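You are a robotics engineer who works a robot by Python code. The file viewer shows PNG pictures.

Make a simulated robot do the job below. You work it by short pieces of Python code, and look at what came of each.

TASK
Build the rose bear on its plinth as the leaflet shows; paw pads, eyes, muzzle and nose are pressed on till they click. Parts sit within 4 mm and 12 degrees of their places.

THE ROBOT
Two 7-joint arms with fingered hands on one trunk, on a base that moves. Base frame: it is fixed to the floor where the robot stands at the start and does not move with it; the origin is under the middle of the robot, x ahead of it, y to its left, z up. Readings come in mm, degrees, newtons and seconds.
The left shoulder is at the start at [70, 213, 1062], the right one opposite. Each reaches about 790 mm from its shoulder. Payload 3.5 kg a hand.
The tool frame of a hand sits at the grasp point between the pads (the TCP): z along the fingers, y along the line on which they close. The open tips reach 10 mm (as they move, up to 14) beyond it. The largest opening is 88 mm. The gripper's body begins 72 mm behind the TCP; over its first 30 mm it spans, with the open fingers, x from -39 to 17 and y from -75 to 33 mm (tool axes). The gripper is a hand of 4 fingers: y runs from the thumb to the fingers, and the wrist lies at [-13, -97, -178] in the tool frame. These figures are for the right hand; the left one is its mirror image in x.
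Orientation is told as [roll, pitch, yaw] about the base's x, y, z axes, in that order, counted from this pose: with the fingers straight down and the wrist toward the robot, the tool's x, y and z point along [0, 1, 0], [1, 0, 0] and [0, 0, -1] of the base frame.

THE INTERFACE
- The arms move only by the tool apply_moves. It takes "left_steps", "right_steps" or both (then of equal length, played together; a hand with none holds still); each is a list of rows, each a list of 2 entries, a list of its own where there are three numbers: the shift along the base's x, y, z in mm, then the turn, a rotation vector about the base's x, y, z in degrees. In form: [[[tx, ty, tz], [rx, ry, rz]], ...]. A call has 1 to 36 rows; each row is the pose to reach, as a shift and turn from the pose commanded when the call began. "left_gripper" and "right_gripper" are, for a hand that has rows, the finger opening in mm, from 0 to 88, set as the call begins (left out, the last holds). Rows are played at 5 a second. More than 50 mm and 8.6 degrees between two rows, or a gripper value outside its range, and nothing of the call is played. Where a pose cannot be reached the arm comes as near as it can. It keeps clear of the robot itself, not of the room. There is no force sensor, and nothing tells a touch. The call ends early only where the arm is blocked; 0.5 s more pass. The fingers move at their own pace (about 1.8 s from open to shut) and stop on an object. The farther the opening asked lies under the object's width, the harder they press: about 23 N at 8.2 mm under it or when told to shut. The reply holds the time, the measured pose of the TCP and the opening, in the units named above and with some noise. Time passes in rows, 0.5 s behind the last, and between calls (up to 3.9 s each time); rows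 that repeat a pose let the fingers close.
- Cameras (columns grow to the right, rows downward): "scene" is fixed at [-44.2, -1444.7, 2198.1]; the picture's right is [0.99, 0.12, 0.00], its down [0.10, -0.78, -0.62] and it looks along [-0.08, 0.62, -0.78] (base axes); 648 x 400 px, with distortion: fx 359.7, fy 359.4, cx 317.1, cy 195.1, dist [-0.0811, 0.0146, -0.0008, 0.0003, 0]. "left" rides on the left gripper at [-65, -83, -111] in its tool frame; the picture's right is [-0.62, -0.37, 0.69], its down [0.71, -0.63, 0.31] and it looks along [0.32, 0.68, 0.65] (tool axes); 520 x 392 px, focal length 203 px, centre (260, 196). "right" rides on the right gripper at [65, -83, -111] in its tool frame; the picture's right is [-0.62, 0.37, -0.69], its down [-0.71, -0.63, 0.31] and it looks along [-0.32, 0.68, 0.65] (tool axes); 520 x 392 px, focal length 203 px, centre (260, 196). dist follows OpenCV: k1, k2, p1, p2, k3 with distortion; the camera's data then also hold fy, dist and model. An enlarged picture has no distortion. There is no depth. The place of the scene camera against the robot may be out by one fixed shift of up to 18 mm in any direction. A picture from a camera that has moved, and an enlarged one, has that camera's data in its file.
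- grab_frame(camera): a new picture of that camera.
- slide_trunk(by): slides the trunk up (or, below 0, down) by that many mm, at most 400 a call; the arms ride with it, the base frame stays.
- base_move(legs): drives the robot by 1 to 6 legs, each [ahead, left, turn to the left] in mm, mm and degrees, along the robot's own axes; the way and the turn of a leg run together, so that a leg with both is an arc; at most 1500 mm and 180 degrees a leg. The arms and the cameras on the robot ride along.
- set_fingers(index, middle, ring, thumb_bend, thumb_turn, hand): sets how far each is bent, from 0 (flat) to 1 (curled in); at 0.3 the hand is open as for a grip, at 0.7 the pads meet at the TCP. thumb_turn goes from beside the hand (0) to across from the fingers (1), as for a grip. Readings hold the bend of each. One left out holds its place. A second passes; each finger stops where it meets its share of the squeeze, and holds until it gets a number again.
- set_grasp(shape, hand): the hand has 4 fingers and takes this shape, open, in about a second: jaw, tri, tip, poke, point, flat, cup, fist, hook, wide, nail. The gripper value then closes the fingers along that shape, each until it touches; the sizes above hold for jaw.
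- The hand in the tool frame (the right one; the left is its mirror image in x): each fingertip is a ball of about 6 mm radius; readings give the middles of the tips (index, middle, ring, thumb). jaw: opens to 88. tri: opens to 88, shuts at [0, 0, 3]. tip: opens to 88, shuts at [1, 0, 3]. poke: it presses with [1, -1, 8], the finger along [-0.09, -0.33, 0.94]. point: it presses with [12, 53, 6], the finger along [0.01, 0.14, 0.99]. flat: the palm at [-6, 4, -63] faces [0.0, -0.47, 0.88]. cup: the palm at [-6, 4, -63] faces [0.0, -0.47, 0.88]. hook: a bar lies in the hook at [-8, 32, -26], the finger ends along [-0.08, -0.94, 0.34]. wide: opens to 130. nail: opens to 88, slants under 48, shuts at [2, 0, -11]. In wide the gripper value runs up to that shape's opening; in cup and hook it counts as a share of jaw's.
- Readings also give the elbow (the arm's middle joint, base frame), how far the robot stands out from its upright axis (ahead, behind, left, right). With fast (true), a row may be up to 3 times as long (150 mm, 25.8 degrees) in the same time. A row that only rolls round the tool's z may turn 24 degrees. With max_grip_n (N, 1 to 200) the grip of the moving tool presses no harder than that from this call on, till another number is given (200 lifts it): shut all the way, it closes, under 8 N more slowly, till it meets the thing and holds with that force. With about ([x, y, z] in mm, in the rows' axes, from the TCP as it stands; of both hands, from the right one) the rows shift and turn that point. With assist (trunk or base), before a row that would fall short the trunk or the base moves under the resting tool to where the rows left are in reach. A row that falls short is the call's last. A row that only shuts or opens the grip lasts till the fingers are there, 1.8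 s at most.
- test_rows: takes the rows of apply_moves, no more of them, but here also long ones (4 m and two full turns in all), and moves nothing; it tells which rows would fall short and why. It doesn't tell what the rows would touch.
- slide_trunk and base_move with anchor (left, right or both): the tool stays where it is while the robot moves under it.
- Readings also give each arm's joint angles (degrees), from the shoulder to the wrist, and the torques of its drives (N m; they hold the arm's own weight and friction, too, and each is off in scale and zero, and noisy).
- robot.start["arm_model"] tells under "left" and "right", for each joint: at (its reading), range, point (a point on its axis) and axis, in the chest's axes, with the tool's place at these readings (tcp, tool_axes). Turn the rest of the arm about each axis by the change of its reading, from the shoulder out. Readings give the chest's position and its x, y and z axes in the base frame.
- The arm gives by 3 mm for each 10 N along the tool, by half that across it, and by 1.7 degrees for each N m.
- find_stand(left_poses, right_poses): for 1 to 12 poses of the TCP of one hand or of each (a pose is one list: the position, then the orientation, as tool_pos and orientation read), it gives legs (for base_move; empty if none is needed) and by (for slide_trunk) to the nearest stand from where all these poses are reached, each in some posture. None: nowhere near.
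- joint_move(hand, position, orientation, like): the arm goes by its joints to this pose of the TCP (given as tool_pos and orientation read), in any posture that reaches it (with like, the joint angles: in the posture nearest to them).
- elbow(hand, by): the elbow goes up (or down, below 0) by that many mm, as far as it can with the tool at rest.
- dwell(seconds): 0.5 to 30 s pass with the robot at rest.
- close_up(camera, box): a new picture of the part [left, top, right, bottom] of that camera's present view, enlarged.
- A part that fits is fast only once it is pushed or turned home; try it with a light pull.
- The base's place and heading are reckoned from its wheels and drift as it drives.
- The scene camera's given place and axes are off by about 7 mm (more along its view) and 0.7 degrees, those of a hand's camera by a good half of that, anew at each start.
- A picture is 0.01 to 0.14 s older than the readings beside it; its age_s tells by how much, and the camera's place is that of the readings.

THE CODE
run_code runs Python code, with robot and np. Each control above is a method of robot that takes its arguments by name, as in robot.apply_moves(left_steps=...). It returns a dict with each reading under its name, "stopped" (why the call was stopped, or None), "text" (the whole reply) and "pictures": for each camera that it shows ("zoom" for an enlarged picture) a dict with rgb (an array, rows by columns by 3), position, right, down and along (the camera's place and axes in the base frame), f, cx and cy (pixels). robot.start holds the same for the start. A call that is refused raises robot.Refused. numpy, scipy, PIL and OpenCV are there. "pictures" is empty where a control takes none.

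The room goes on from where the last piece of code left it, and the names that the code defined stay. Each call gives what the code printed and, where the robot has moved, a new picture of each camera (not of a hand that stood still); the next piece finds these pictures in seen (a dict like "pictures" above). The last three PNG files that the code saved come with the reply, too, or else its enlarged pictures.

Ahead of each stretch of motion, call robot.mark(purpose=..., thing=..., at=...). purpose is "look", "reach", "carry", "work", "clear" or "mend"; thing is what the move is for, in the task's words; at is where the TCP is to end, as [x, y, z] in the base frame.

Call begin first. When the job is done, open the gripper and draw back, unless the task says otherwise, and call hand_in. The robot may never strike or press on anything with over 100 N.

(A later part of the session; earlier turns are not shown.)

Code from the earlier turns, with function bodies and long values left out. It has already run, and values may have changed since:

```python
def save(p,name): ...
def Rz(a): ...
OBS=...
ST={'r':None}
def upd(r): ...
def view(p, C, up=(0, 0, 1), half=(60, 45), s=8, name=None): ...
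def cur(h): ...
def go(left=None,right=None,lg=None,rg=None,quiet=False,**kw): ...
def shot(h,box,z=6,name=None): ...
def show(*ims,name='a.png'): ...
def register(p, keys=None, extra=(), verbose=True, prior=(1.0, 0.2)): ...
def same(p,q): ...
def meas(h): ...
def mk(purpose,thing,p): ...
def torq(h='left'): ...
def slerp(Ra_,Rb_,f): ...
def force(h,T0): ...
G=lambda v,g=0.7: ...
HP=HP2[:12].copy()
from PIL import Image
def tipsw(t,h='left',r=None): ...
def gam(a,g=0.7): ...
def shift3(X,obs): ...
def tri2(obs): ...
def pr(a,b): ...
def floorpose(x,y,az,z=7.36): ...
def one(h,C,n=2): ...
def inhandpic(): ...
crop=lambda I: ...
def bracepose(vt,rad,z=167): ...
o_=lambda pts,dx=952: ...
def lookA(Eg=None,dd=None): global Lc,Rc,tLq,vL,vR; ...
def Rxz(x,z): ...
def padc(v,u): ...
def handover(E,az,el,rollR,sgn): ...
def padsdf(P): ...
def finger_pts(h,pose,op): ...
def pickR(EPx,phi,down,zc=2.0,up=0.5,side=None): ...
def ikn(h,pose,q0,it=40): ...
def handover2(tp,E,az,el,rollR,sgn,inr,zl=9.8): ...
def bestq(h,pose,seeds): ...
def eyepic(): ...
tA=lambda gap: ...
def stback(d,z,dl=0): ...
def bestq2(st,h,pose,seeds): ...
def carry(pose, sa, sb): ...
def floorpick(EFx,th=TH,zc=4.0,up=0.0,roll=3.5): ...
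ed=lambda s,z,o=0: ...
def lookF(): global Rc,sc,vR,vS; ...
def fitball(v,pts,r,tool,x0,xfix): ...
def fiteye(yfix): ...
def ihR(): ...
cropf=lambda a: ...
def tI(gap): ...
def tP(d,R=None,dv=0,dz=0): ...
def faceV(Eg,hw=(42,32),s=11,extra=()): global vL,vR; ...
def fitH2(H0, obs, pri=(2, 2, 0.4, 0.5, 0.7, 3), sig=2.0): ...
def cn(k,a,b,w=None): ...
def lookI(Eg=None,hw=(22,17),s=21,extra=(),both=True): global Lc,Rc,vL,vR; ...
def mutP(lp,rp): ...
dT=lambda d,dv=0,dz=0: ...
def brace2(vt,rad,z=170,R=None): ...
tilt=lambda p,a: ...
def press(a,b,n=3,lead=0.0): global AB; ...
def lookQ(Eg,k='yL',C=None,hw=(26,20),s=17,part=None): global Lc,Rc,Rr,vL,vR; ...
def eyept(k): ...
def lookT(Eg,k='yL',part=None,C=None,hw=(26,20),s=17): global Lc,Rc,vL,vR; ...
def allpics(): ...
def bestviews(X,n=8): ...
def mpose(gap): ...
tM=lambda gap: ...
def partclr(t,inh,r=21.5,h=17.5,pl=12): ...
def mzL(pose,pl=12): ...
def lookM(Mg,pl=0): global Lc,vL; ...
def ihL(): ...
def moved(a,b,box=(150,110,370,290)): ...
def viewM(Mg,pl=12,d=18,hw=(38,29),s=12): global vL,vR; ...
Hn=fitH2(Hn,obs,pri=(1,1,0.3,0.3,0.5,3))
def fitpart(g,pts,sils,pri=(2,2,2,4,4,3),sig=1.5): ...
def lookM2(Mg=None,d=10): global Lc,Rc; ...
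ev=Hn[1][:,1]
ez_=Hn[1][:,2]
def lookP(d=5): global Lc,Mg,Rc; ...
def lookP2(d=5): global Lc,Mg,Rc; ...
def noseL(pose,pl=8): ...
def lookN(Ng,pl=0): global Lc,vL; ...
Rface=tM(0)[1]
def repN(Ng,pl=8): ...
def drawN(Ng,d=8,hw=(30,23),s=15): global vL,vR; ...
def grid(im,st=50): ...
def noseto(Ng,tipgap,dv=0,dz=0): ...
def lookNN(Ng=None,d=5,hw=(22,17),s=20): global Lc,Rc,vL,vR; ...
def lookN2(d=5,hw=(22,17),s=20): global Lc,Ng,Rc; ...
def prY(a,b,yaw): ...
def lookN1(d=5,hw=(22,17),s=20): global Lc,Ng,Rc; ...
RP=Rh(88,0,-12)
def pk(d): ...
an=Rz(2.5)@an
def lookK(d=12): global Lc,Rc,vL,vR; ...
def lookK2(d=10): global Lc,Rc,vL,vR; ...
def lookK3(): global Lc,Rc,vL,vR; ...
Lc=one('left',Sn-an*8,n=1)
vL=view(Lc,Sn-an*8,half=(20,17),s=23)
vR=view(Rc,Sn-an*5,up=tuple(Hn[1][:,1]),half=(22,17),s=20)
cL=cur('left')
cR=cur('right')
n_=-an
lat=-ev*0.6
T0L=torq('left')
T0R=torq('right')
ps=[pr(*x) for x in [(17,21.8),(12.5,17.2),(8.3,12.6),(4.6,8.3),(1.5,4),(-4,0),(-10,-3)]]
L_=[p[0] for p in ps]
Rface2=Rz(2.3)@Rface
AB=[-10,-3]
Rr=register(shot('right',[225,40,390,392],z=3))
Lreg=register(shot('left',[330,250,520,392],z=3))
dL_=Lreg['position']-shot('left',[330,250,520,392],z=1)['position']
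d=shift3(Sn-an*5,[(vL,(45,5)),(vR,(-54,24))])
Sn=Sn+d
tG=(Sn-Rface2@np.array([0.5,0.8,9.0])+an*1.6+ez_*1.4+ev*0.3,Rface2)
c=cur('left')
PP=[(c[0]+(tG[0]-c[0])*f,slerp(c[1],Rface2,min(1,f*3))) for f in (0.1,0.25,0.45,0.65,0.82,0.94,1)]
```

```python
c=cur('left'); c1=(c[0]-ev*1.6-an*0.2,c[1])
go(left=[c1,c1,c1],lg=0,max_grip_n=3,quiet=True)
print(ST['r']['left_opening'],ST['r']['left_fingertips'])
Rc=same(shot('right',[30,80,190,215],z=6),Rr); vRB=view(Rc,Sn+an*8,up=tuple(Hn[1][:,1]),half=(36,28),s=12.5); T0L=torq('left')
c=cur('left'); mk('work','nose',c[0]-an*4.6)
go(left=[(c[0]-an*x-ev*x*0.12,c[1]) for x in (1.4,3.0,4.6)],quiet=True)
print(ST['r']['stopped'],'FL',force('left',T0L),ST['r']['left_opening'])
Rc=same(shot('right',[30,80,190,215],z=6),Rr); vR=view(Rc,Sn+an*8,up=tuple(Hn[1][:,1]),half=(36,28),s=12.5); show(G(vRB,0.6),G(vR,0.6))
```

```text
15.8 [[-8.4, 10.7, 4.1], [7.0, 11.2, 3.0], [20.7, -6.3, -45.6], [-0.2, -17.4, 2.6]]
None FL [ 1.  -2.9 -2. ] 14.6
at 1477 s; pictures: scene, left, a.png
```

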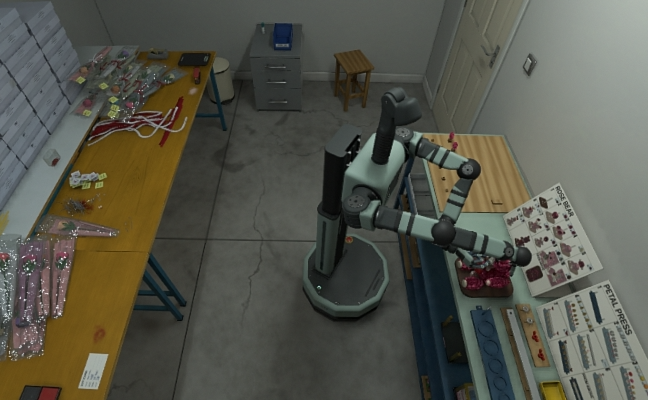

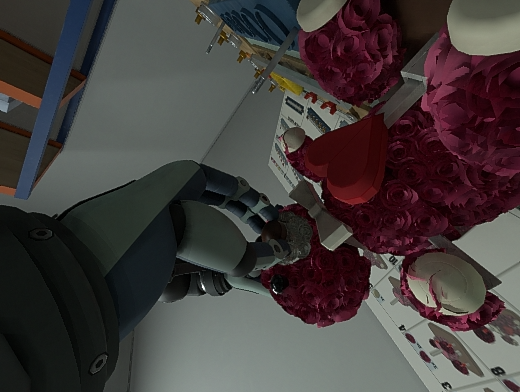

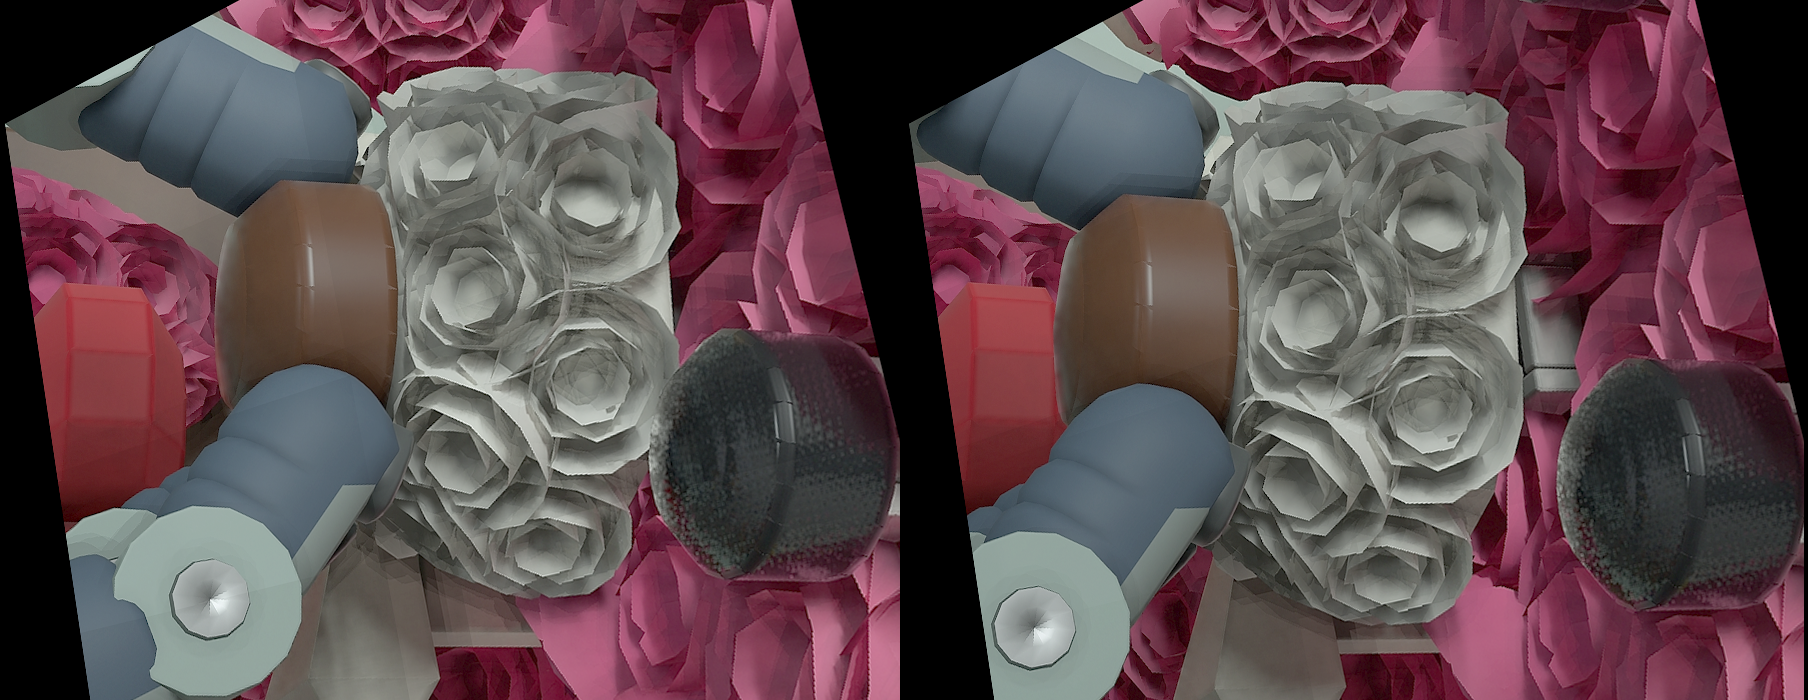

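```python
c=cur('left'); mk('mend','muzzle',c[0]-an*10)
go(left=[(c[0]-an*x,c[1]) for x in (0.3,1.5,4.3,7.3,10)],lg=0,max_grip_n=10,quiet=True)
print(ST['r']['stopped'],'FL',force('left',T0L),ST['r']['left_opening'],ST['r']['left_fingertips'],ST['r']['time_s'])
Sm2=Sn+an*18.0
Rc=same(shot('right',[70,90,190,200],z=6),Rr); Lc=shot('left',[245,195,331,285],z=6); Lc['position']=Lc['position']+dL_; Lc['tool']=(Lc['tool'][0]+dL_,Lc['tool'][1])
vL=view(Lc,Sm2-an*14,half=(36,30),s=12.5); vR=view(Rc,Sm2-an*8,up=tuple(Hn[1][:,1]),half=(22.5,18.75),s=20)
Image.fromarray(np.hstack([grid(G(vL,0.5)),np.zeros((750,100,3),np.uint8),grid(G(vR,0.55))])).save('a.png')
```

```text
None FL [-0.4 -0.2  0. ] 13.9 [[-7.5, 11.5, 3.4], [6.9, 10.9, 3.3], [22.2, -3.6, -54.6], [0.2, -16.2, 2.2]] 1478.0
at 1478 s; pictures: scene, left, a.png
```

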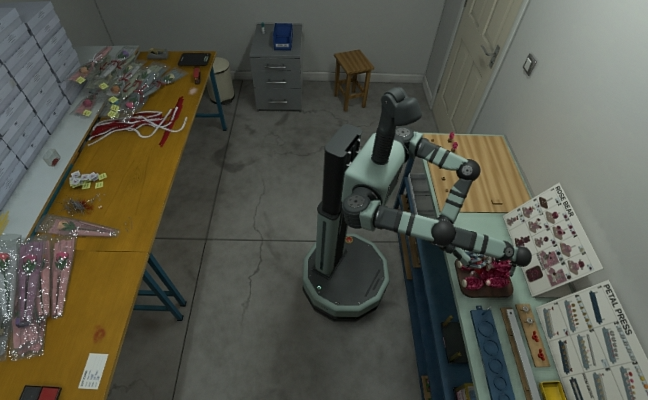

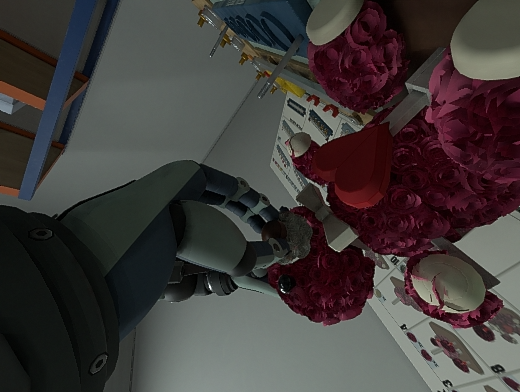

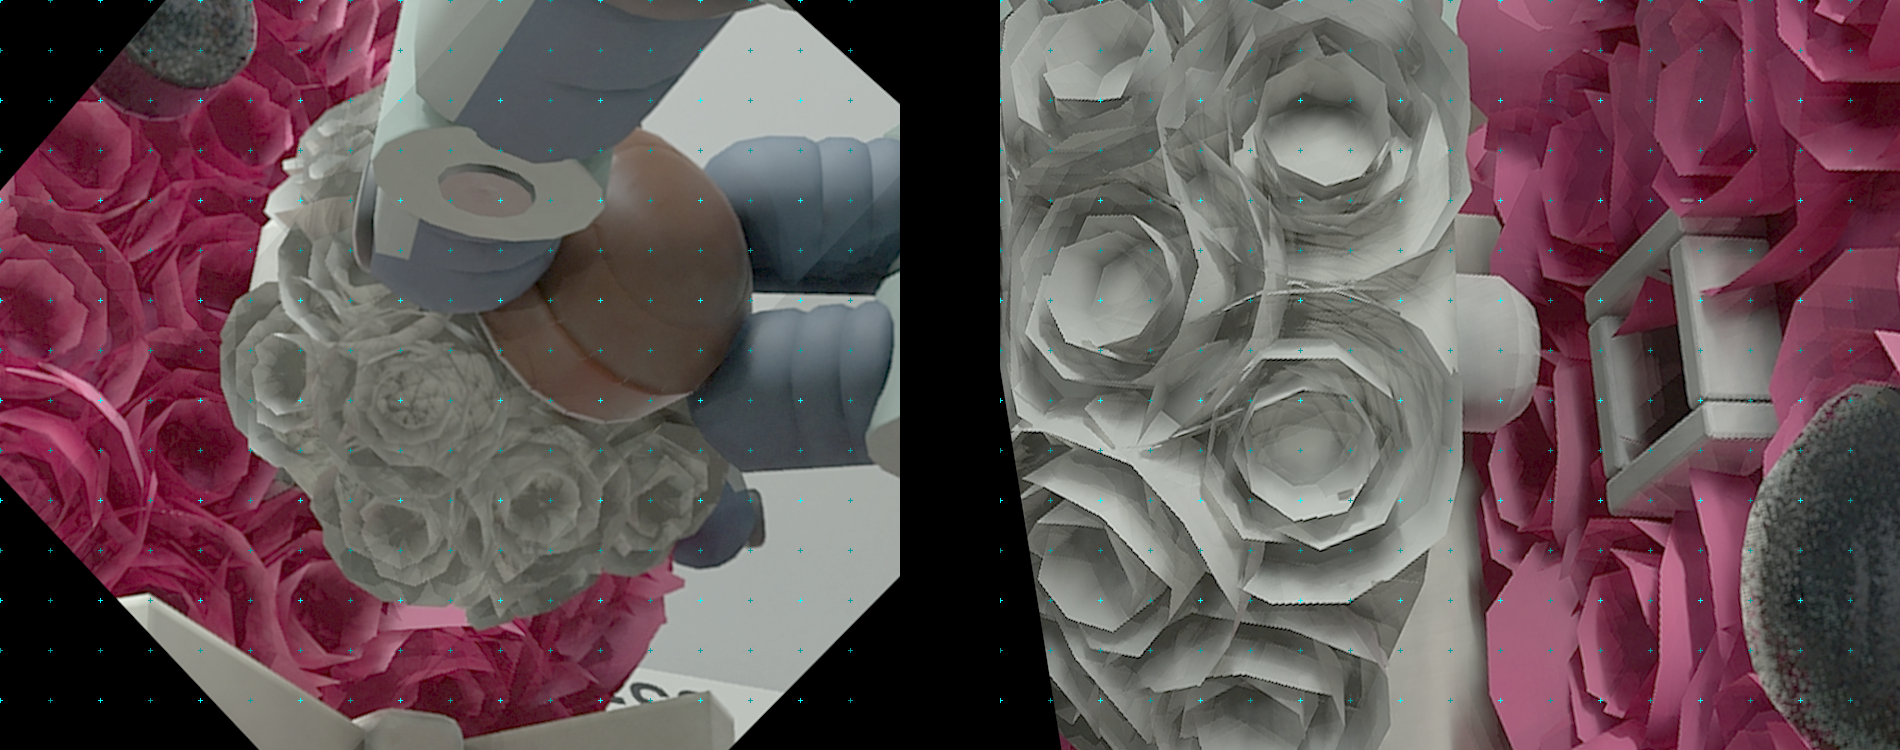

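```python
X=np.array([502,-143,812.]); bv=bestviews(X,30)
for b in bv[:16]: print(b[:4],np.round(b[4]['position']))
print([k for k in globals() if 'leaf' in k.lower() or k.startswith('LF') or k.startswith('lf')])
import glob; print(glob.glob('*.png'))
```

```text
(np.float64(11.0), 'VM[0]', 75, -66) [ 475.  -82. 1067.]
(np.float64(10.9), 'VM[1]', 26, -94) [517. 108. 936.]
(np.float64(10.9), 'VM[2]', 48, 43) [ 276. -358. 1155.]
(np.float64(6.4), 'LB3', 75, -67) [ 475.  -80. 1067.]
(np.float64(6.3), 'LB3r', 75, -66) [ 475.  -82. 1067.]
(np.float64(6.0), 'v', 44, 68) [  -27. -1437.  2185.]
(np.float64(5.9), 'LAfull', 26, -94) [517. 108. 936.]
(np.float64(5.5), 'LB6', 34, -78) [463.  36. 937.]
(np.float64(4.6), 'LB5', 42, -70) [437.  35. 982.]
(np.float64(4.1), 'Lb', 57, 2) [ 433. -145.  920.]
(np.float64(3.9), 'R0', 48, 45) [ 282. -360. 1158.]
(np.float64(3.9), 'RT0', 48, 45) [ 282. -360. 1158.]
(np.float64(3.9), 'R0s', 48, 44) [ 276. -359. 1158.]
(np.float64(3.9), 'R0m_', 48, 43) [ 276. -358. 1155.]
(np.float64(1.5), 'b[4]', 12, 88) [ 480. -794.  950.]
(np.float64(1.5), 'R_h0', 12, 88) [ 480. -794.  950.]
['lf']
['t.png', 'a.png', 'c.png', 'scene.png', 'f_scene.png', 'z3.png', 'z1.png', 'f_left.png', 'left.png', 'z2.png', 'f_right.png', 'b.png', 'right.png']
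at 1478 s; pictures: none, as the robot has not moved
```

```python
vs=[G(view(b[4],X,half=(30,28),s=10),0.7) for b in (bv[0],bv[1],bv[2])]
Image.fromarray(np.hstack(vs)).save('b.png')
# leaflet from stored pictures
print(OBS['leaflet'])
for k,p in allpics():
    if p['rgb'].shape[0]>700 and p['rgb'].shape[1]>900 and k[0] in 'LR': print(k,p['rgb'].shape,np.round(p['position']),end='; ')
```

```text
('box', array([ 903.53, -773.02,  919.94]), (450, 152, 3), array([[ 0.12, -0.49,  0.87],
       [-0.99, -0.06,  0.11],
       [ 0.  , -0.87, -0.49]]))
L0 (1520, 1161, 3) [ 464.  -13. 1142.]; R0 (897, 1492, 3) [ 282. -360. 1158.]; RT0 (897, 1492, 3) [ 282. -360. 1158.]; L1b (821, 957, 3) [ 444. -671. 1143.]; R1 (1229, 1285, 3) [ 323. -849.  869.]; L3 (960, 1019, 3) [ 741.  -24. 1000.]; L3w (775, 1623, 3) [ 739.  -25. 1001.]; R1b (1229, 1285, 3) [ 323. -850.  869.]; Lf (1202, 1600, 3) [ 397. -595.  989.]; R2 (1197, 1614, 3) [ 330. -855.  859.]; L7 (1408, 1700, 3) [ 566. -708. 1143.]; L8 (800, 1700, 3) [ 567. -708. 1126.]; R3 (1197, 1614, 3) [ 329. -854.  856.]; R4 (1197, 1614, 3) [ 329. -854.  856.]; L10 (800, 1840, 3) [ 567. -708.  969.]; R5 (1197, 1614, 3) [ 329. -854.  856.]; L0s (1520, 1161, 3) [ 461.  -13. 1144.]; L11 (800, 1840, 3) [ 566. -709.  966.]; L11z (1378, 927, 3) [ 566. -709.  966.]; R6 (1197, 1614, 3) [ 327. -855.  854.]; R0s (897, 1492, 3) [ 276. -359. 1158.]; RLs (898, 946, 3) [ 276. -359. 1158.]; L0m (1520, 1161, 3) [ 456.   -9. 1144.]; R0m_ (897, 1492, 3) [ 276. -358. 1155.]; L15 (1173, 1377, 3) [ 461. -742. 1123.]; R7 (1197, 1614, 3) [ 327. -855.  854.]; L16 (1568, 1680, 3) [ 498. -658.  961.]; R8 (1197, 1614, 3) [ 327. -855.  854.]; R7t (1197, 1614, 3) [ 362. -587.  679.]; L17 (1269, 1046, 3) [ 504. -668.  952.]; R9 (1197, 1614, 3) [ 327. -855.  854.]; L18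 (1269, 1046, 3) [ 504. -668.  954.]; R10 (1197, 1614, 3) [ 327. -855.  854.]; L19 (1269, 1046, 3) [ 500. -667.  929.]; R11 (1197, 1614, 3) [ 327. -855.  854.]; R12 (1197, 1614, 3) [ 327. -855.  854.]; L24 (1173, 1377, 3) [ 447. -679. 1058.]; R13 (1197, 1614, 3) [ 327. -855.  855.]; L25 (1568, 1680, 3) [ 510. -543.  952.]; R14 (1197, 1614, 3) [ 327. -854.  855.]; Lx (1443, 1046, 3) [ 508. -542.  938.]; R15 (1197, 1614, 3) [ 327. -854.  855.]; L26w (1557, 1548, 3) [535. -75. 988.]; L28w (1712, 1676, 3) [534. -69. 936.]; L29 (1173, 1377, 3) [ 624. -628. 1114.]; R16 (1554, 1496, 3) [ 588. -954.  877.]; L30 (1173, 1377, 3) [ 652. -608. 1093.]; R17 (1554, 1496, 3) [ 588. -954.  877.]; R16t (1554, 1496, 3) [ 410. -827.  855.]; L31 (1173, 1377, 3) [ 631. -651.  965.]; R18 (1554, 1496, 3) [ 588. -954.  877.]; L32 (1173, 1377, 3) [ 632. -649.  956.]; L33 (1173, 1377, 3) [ 632. -649.  944.]; R19 (1554, 1496, 3) [ 588. -954.  877.]; Lb (784, 1040, 3) [ 433. -145.  920.]; Lh (784, 1040, 3) [ 355. -594.  752.]; Rh_ (1080, 1040, 3) [ 412. -984.  834.]; R0p (1080, 1040, 3) [ 413. -984.  834.]; Rfull (1080, 1040, 3) [ 413. -984.  834.]; Robs (1436, 1195, 3) [ 413. -984.  834.]; Rw (784, 1040, 3) [ 497. -794.  972.]; Rq0 (1098, 1100, 3) [ 499. -794.  972.]; Lboard1 (1614, 1854, 3) [401.  -1. 950.]; Lboard2 (1377, 1853, 3) [400.  -1. 920.]; Rtest (784, 1040, 3) [ 443. -906.  861.]; LB3 (2273, 1734, 3) [ 475.  -80. 1067.]; LB3r (2273, 1734, 3) [ 475.  -82. 1067.]; Rb3 (1955, 1348, 3) [ 442. -906.  861.]; LB4 (1955, 2096, 3) [ 615. -105. 1066.]; Lq (1075, 1247, 3) [463.  37. 975.]; LB5 (1955, 1847, 3) [437.  35. 982.]; LB6 (1955, 1847, 3) [463.  36. 937.]; LA (1756, 1946, 3) [517. 108. 936.]; LAfull (2343, 2334, 3) [517. 108. 936.]; LA1 (2343, 2334, 3) [556.  80. 930.]; LH (1955, 1947, 3) [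 563. -372. 1012.]; LH2 (1457, 1649, 3) [ 563. -374.  944.]; LH3 (1457, 1649, 3) [ 564. -374.  944.]; LH4 (1457, 1649, 3) [ 562. -374.  970.]; RB (1955, 1799, 3) [ 556. -724. 1060.]; Rf (1497, 1299, 3) [ 567. -722. 1060.]; R_h0 (1568, 1560, 3) [ 480. -794.  950.]; Rc_h0 (939, 1019, 3) [ 480. -794.  950.]; Rc1 (1372, 1423, 3) [ 568. -755. 1060.];
at 1478 s; pictures: b.png
```

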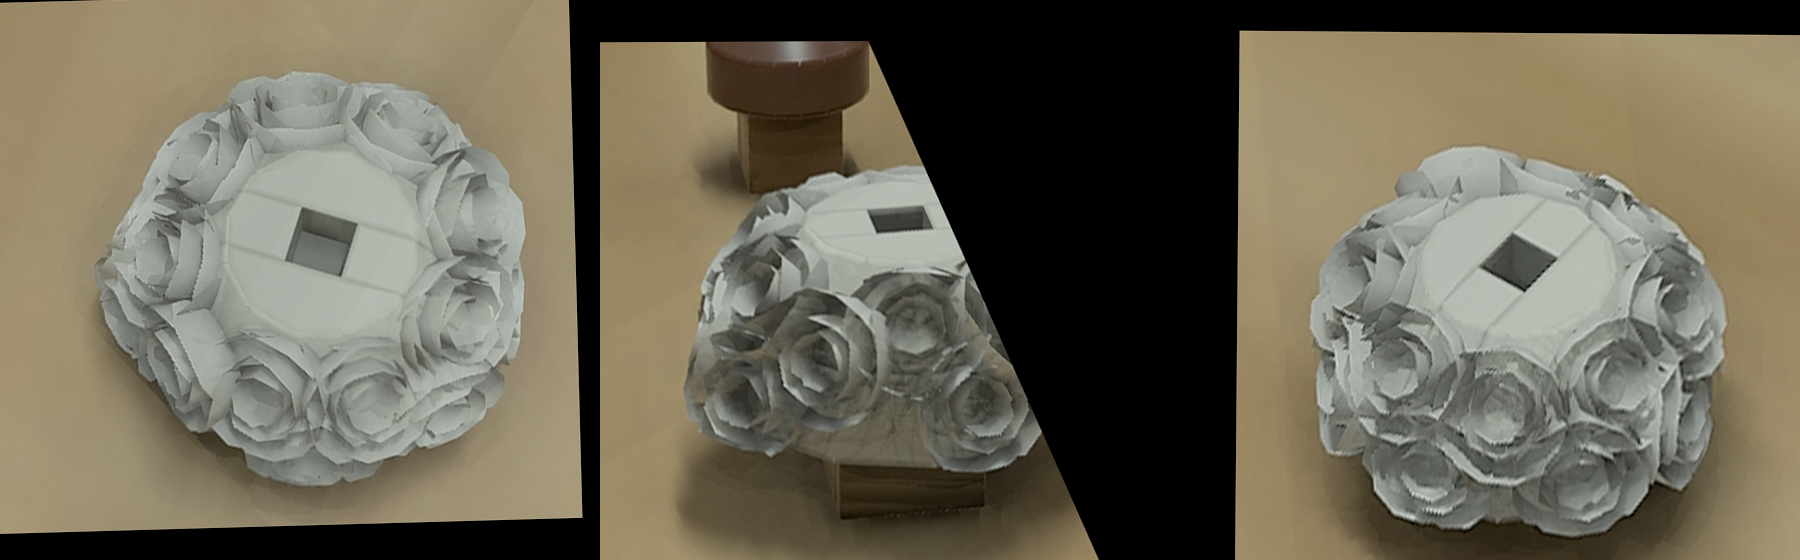

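```python
Xl=np.array(OBS['leaflet'][1]); Rl=OBS['leaflet'][3]
for dv_,dz_ in [(0,0)]:
    pass
print(np.round(Rl,2))
for X_ in ([860,-560,860],[850,-650,830]):
    print([(b[0],b[1]) for b in bestviews(np.array(X_,float),8)])
p=same(shot('right',[220,55,340,170],z=6),Rr)
im=np.rot90(p['rgb'],1); Image.fromarray(gam(im,0.7) if 'gam' in globals() else im).resize((im.shape[1]*2,im.shape[0]*2),Image.LANCZOS).save('b.png')
```

```text
[[ 0.12 -0.49  0.87]
 [-0.99 -0.06  0.11]
 [ 0.   -0.87 -0.49]]
[(np.float64(3.5), 'v1'), (np.float64(3.5), 'v0'), (np.float64(3.4), 'L33'), (np.float64(3.2), 'L32'), (np.float64(3.1), 'R16t'), (np.float64(3.1), 'L31'), (np.float64(3.1), 'Rc1'), (np.float64(3.0), 'Rc_h0')]
[(np.float64(4.1), 'v1'), (np.float64(4.1), 'v0'), (np.float64(3.3), 'R16'), (np.float64(3.3), 'R17'), (np.float64(3.3), 'R18'), (np.float64(3.3), 'R19'), (np.float64(3.3), 'hv[3]'), (np.float64(3.2), 'Rc1')]
at 1478 s; pictures: b.png
```

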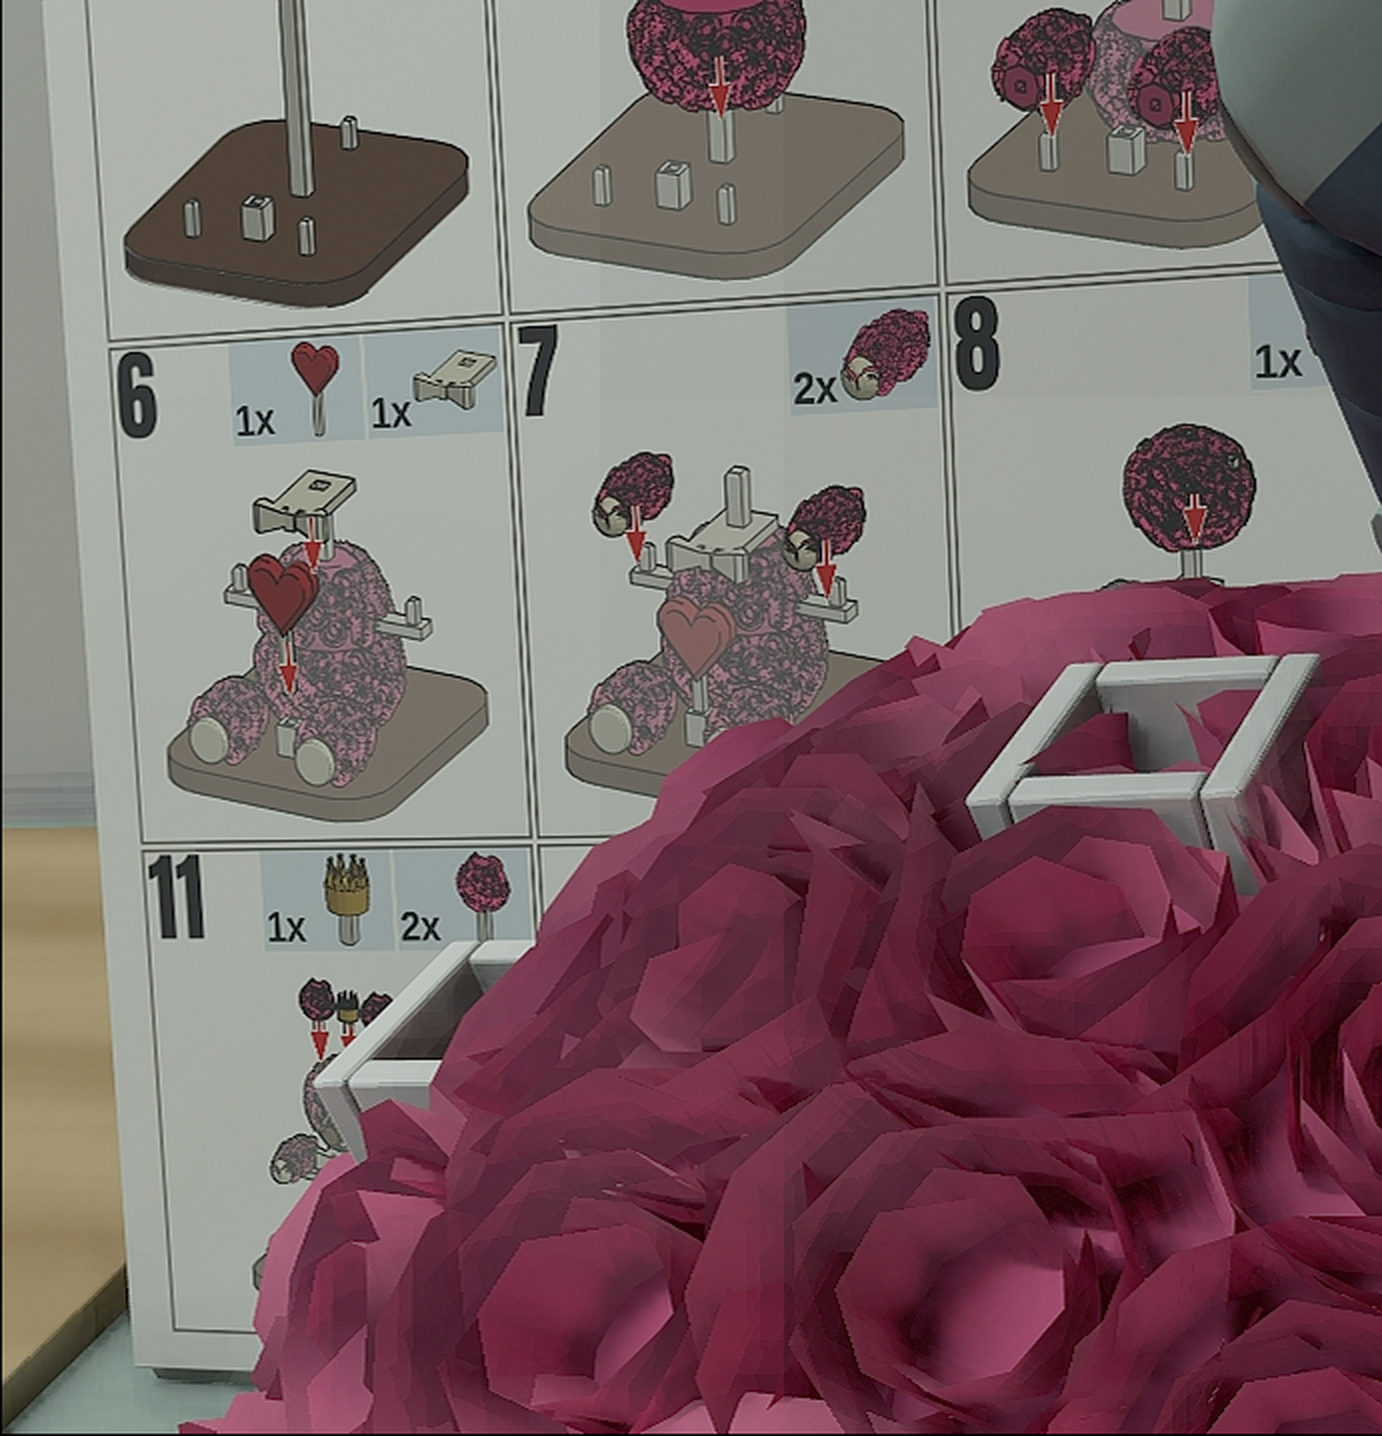

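```python
c=cur('left'); mk('mend','muzzle',c[0]+an*15); vR_a=vR; T0L=torq('left')
go(left=[(c[0]+an*x+ez_*0.2,c[1]) for x in (2.5,5.2,7.8)],quiet=True)
print(ST['r']['stopped'],'FL',force('left',T0L),ST['r']['left_opening'])
Rc=same(shot('right',[70,90,190,200],z=6),Rr); vR=view(Rc,Sm2-an*8,up=tuple(Hn[1][:,1]),half=(22.5,18.75),s=20); show(G(vR_a,0.55),G(vR,0.55))
```

```text
None FL [ 0.8 -0.5 -0.3] 13.8
at 1479 s; pictures: scene, left, a.png
```

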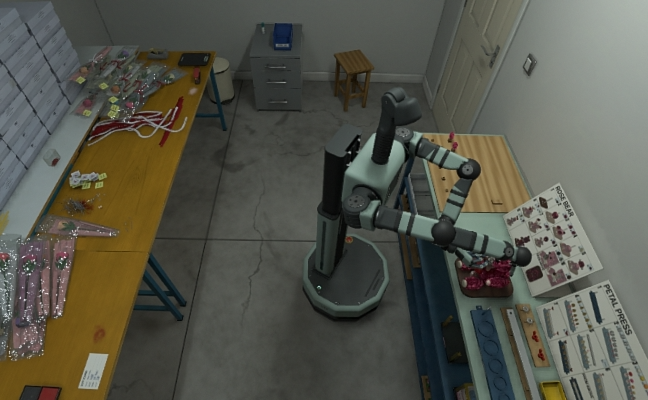

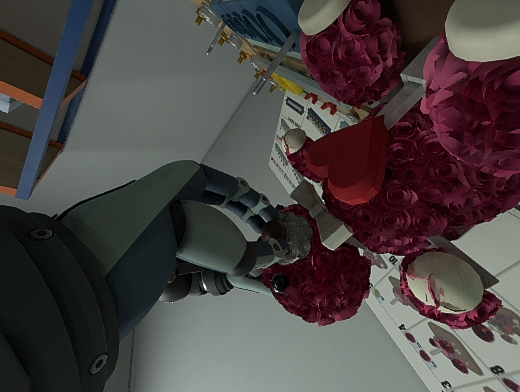

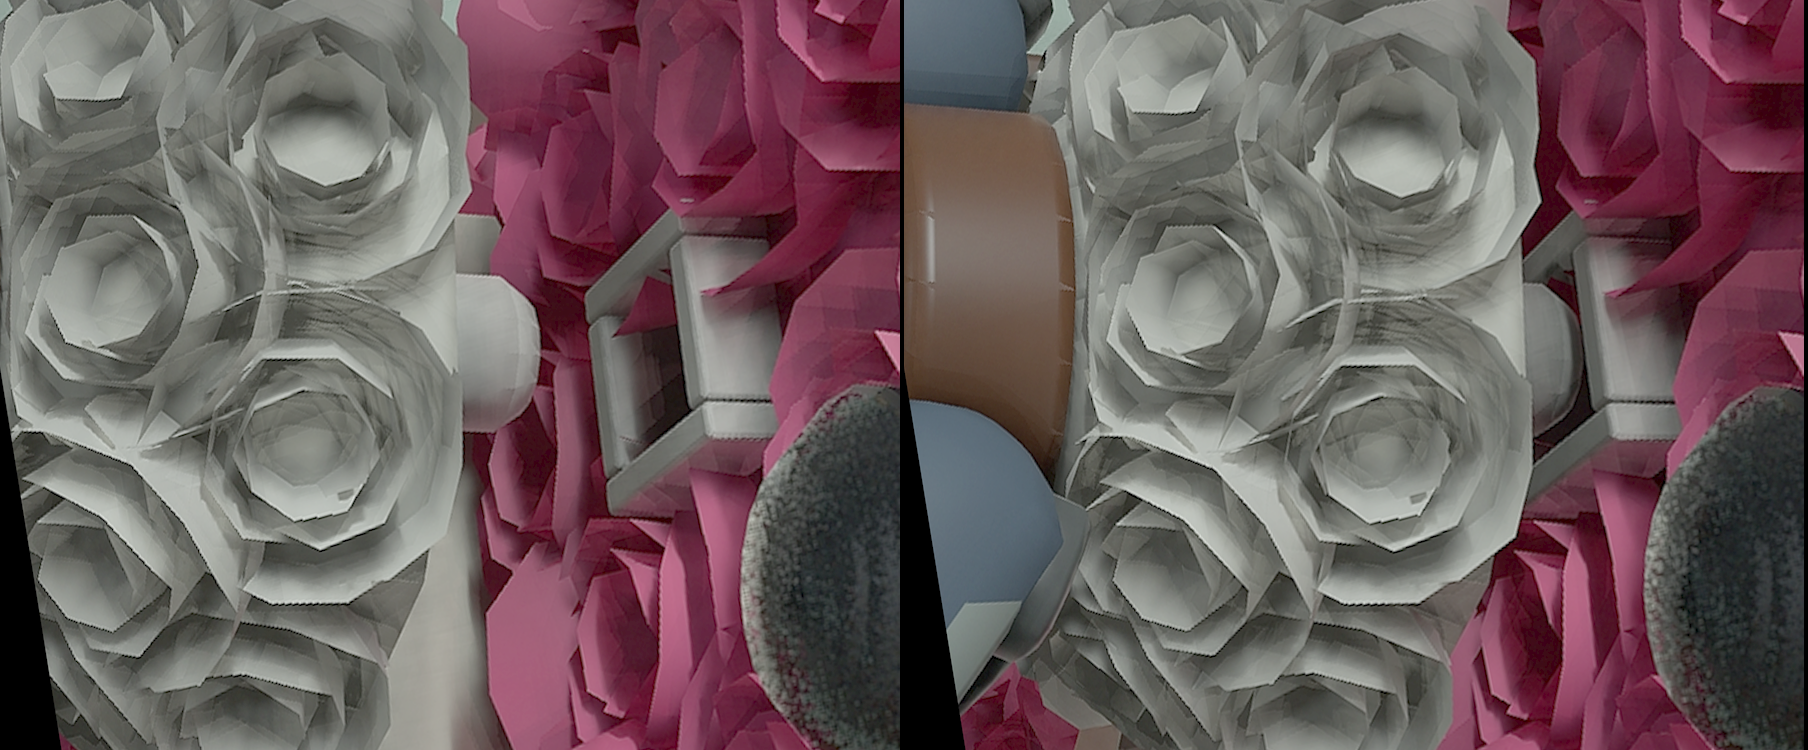

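```python
c=cur('left')
go(left=[(c[0]+an*x,c[1]) for x in (2.5,5,7.2,8.8)],quiet=True)
print(ST['r']['stopped'],'FL',force('left',T0L),ST['r']['left_opening'],ST['r']['left_fingertips'])
Rc=same(shot('right',[30,80,190,215],z=6),Rr); vR=view(Rc,Sn+an*8,up=tuple(Hn[1][:,1]),half=(36,28),s=12.5)
show(G(vRB,0.6),G(vR,0.6))
```

```text
None FL [ 3.  -2.9 -2.9] 13.2 [[-7.5, 11.5, 3.4], [6.9, 10.9, 3.3], [21.4, -3.2, -56.1], [-0.2, -14.7, 2.8]]
at 1480 s; pictures: scene, left, a.png
```

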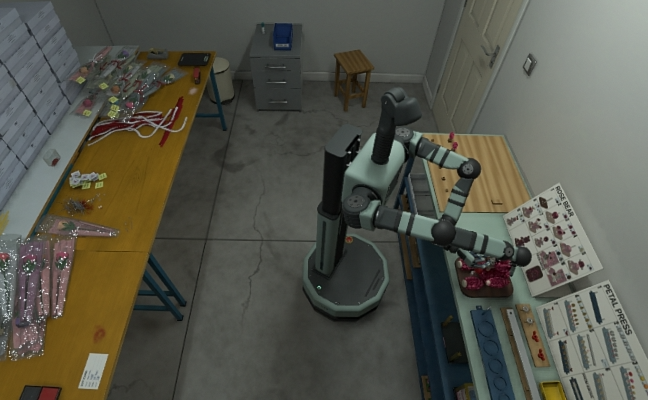

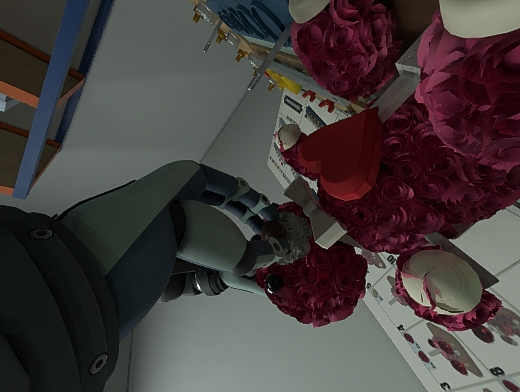

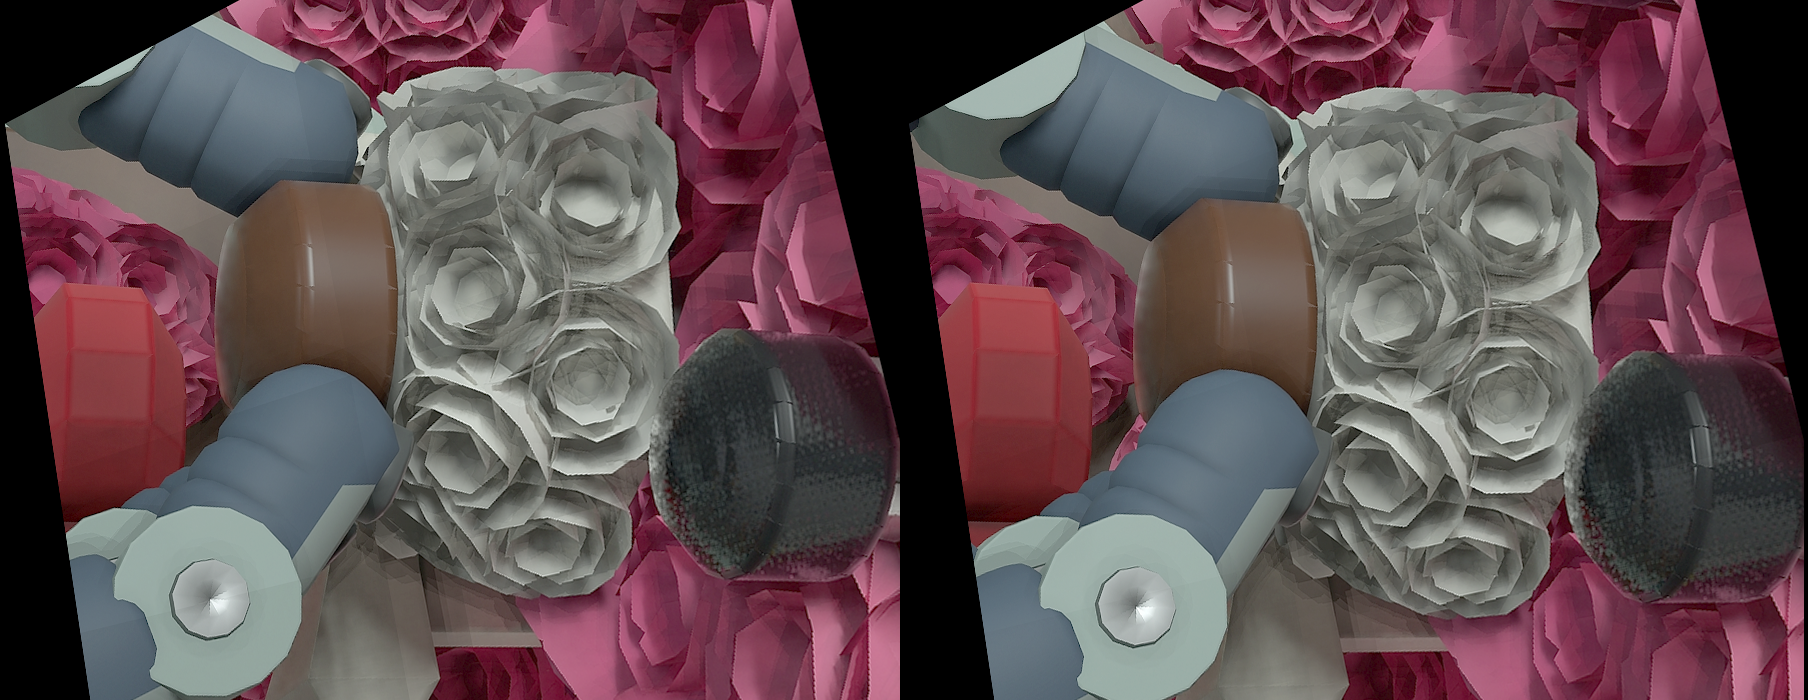

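```python
import time, inspect
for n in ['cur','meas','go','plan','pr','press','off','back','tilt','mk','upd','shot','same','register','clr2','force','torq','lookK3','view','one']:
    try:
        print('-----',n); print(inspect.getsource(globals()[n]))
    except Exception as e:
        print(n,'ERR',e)
print(cur('left')); print(cur('right')); print(meas('left')); print(meas('right'))
print('Sn',Sn,'an',an,'Hn',Hn)
```

```text
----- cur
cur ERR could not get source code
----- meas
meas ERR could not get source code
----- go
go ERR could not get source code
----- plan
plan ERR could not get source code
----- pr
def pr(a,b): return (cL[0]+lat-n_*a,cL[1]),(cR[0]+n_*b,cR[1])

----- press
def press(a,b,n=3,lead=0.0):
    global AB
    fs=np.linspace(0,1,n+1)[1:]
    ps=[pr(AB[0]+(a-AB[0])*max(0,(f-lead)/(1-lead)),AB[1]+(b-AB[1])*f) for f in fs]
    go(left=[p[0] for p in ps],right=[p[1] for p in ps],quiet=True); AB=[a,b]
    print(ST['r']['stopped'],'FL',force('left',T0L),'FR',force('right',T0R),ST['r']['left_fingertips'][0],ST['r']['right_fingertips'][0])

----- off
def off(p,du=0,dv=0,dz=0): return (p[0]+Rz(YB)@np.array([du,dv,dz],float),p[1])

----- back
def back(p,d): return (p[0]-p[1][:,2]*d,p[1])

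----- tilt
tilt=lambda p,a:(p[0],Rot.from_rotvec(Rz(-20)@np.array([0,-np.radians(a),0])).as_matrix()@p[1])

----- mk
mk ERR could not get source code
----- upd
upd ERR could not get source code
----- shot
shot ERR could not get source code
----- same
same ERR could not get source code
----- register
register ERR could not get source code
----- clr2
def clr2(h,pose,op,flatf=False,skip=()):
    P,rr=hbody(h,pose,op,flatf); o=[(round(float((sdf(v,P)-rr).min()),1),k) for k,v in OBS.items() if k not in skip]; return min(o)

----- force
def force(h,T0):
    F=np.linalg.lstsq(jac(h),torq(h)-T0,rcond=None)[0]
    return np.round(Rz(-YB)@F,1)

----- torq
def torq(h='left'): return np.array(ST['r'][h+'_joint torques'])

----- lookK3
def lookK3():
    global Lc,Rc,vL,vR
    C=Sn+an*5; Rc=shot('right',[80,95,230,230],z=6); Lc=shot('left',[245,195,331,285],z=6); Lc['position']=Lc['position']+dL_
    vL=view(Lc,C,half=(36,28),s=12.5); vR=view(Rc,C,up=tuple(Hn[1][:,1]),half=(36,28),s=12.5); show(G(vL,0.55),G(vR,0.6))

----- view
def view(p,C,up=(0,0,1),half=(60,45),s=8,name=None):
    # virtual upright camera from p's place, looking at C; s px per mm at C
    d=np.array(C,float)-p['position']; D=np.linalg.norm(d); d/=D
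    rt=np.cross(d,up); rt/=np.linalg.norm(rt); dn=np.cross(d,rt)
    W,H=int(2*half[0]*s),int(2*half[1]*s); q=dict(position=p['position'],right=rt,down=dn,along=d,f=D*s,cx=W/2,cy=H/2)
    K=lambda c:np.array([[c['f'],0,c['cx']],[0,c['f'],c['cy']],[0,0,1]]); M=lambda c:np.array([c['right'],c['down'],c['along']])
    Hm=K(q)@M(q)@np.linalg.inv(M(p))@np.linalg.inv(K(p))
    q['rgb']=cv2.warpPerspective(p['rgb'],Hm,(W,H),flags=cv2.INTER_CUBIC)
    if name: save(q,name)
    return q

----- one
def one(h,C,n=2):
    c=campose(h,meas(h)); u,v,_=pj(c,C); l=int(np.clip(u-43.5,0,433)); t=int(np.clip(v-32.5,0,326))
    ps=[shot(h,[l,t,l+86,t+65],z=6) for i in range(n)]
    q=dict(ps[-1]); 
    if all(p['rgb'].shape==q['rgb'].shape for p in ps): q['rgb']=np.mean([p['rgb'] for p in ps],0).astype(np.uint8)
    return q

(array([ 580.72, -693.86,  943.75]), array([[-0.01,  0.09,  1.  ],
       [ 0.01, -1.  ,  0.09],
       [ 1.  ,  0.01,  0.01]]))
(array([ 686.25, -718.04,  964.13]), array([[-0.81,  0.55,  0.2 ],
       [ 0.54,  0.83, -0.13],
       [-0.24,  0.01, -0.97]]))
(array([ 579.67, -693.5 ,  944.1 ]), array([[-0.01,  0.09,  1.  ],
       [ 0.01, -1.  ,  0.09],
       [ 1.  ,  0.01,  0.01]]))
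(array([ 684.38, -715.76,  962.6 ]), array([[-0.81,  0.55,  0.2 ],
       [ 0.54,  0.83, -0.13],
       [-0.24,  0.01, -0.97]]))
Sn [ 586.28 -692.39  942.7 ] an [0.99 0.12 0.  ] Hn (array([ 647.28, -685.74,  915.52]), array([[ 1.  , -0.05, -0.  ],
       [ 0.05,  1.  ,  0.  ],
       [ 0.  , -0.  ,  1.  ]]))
at 1480 s; pictures: none, as the robot has not moved
```

```python
print(ST['r']['text'][:3000])
pl=shot('left',[0,0,520,392],z=2); prr=shot('right',[0,0,520,392],z=2)
save(pl,'a.png'); save(prr,'b.png')
lookK3()
```

```text
time_s: 1480.2
left_tool_pos: [568.2, -699.1, 944.1]
left_orientation: [90.3, -0.4, -85.8]
left_opening: 13.2
left_shape: tri
left_bend: [0.65, 0.66, 1.0, 0.62, 1.0]
left_fingertips: [[-7.5, 11.5, 3.4], [6.9, 10.9, 3.3], [21.4, -3.2, -56.1], [-0.2, -14.7, 2.8]]
left_joint angles: [98.1, -1.6, 41.0, 98.5, -15.9, 88.4, -146.0]
left_joint torques: [13.41, 0.71, 4.08, -1.72, -0.67, 0.42, 0.15]
left_elbow: [459.3, -422.2, 1163.3]
right_tool_pos: [672.5, -723.2, 962.6]
right_orientation: [-13.9, -0.4, 55.4]
right_opening: 82.3
right_shape: tip
right_bend: [0.3, 0.93, 0.95, 0.33, 0.98]
right_fingertips: [[1.1, 49.0, 2.2], [-7.2, -2.8, -39.1], [-21.6, -5.6, -47.2], [0.0, -49.9, 1.3]]
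right_joint angles: [105.2, -2.0, 34.3, 36.9, 0.0, -46.9, -79.6]
right_joint torques: [24.86, 0.4, 1.8, -3.36, -0.74, 0.15, 0.08]
right_elbow: [296.4, -758.3, 1196.1]
left joints allow a turn about the tool's z of: [20.0, -50.0]
trunk travel left (down, up): [-707.0, 133.0]
robot x, y, heading: [46.0, -440.7, -24.4]
stands out: [717.0, 265.0, 276.0, 275.0]
chest position: [52.6, -442.8, 1143.5]
chest axes: [[0.9108, -0.4129, -0.0038], [0.4129, 0.9108, 0.0004], [0.0033, -0.0019, 1.0]]
at 1480 s; pictures: b.png, a.png
```

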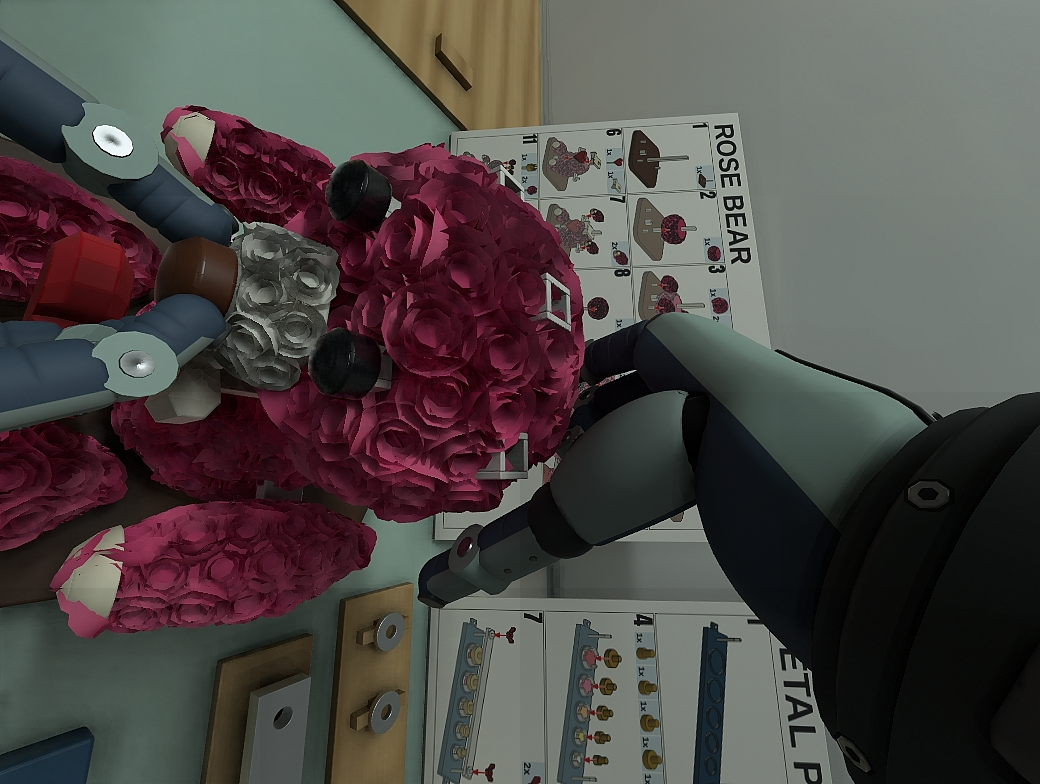

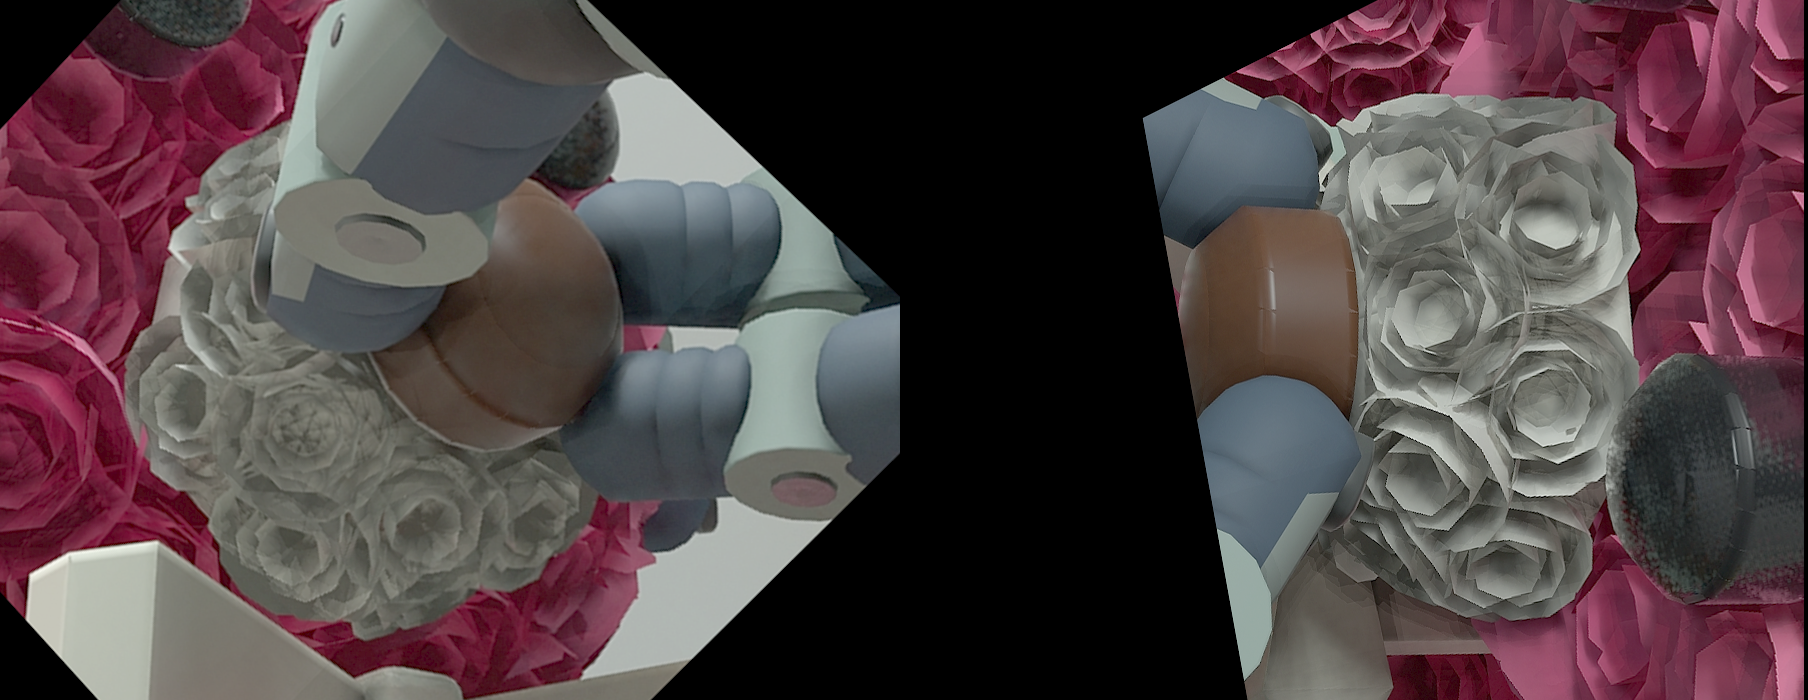

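```python
print(HP); print(OBS.keys())
cl=cur('left'); ml=meas('left')
def relH(X): return np.round(Hn[1].T@(np.array(X)-Hn[0]),1)
print('tcp rel head',relH(ml[0]),'Sn',relH(Sn))
print('tips',[relH(t) for t in tipsw('left')])
print('right tips',[relH(t) for t in tipsw('right')])
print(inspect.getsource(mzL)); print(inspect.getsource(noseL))
print('lat',lat,'AB',AB,'n_',n_, 'cL',cL[0],'cR',cR[0])
print(force('left',T0L),force('right',T0R))
```

```text
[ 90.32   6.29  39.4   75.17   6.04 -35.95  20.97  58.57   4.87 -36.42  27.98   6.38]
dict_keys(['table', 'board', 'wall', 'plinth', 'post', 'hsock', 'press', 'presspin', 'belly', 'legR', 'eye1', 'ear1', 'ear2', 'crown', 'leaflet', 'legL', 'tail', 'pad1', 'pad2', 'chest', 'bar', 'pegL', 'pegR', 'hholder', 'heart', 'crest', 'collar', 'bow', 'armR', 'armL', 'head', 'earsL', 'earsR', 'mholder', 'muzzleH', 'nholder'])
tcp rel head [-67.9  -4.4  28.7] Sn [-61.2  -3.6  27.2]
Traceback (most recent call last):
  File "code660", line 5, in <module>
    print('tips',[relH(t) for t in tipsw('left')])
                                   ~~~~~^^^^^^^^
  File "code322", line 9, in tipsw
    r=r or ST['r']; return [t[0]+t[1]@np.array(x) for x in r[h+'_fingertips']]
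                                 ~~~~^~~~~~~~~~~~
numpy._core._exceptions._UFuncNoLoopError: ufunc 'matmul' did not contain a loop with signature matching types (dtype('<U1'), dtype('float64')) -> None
at 1480 s; pictures: none, as the robot has not moved
```

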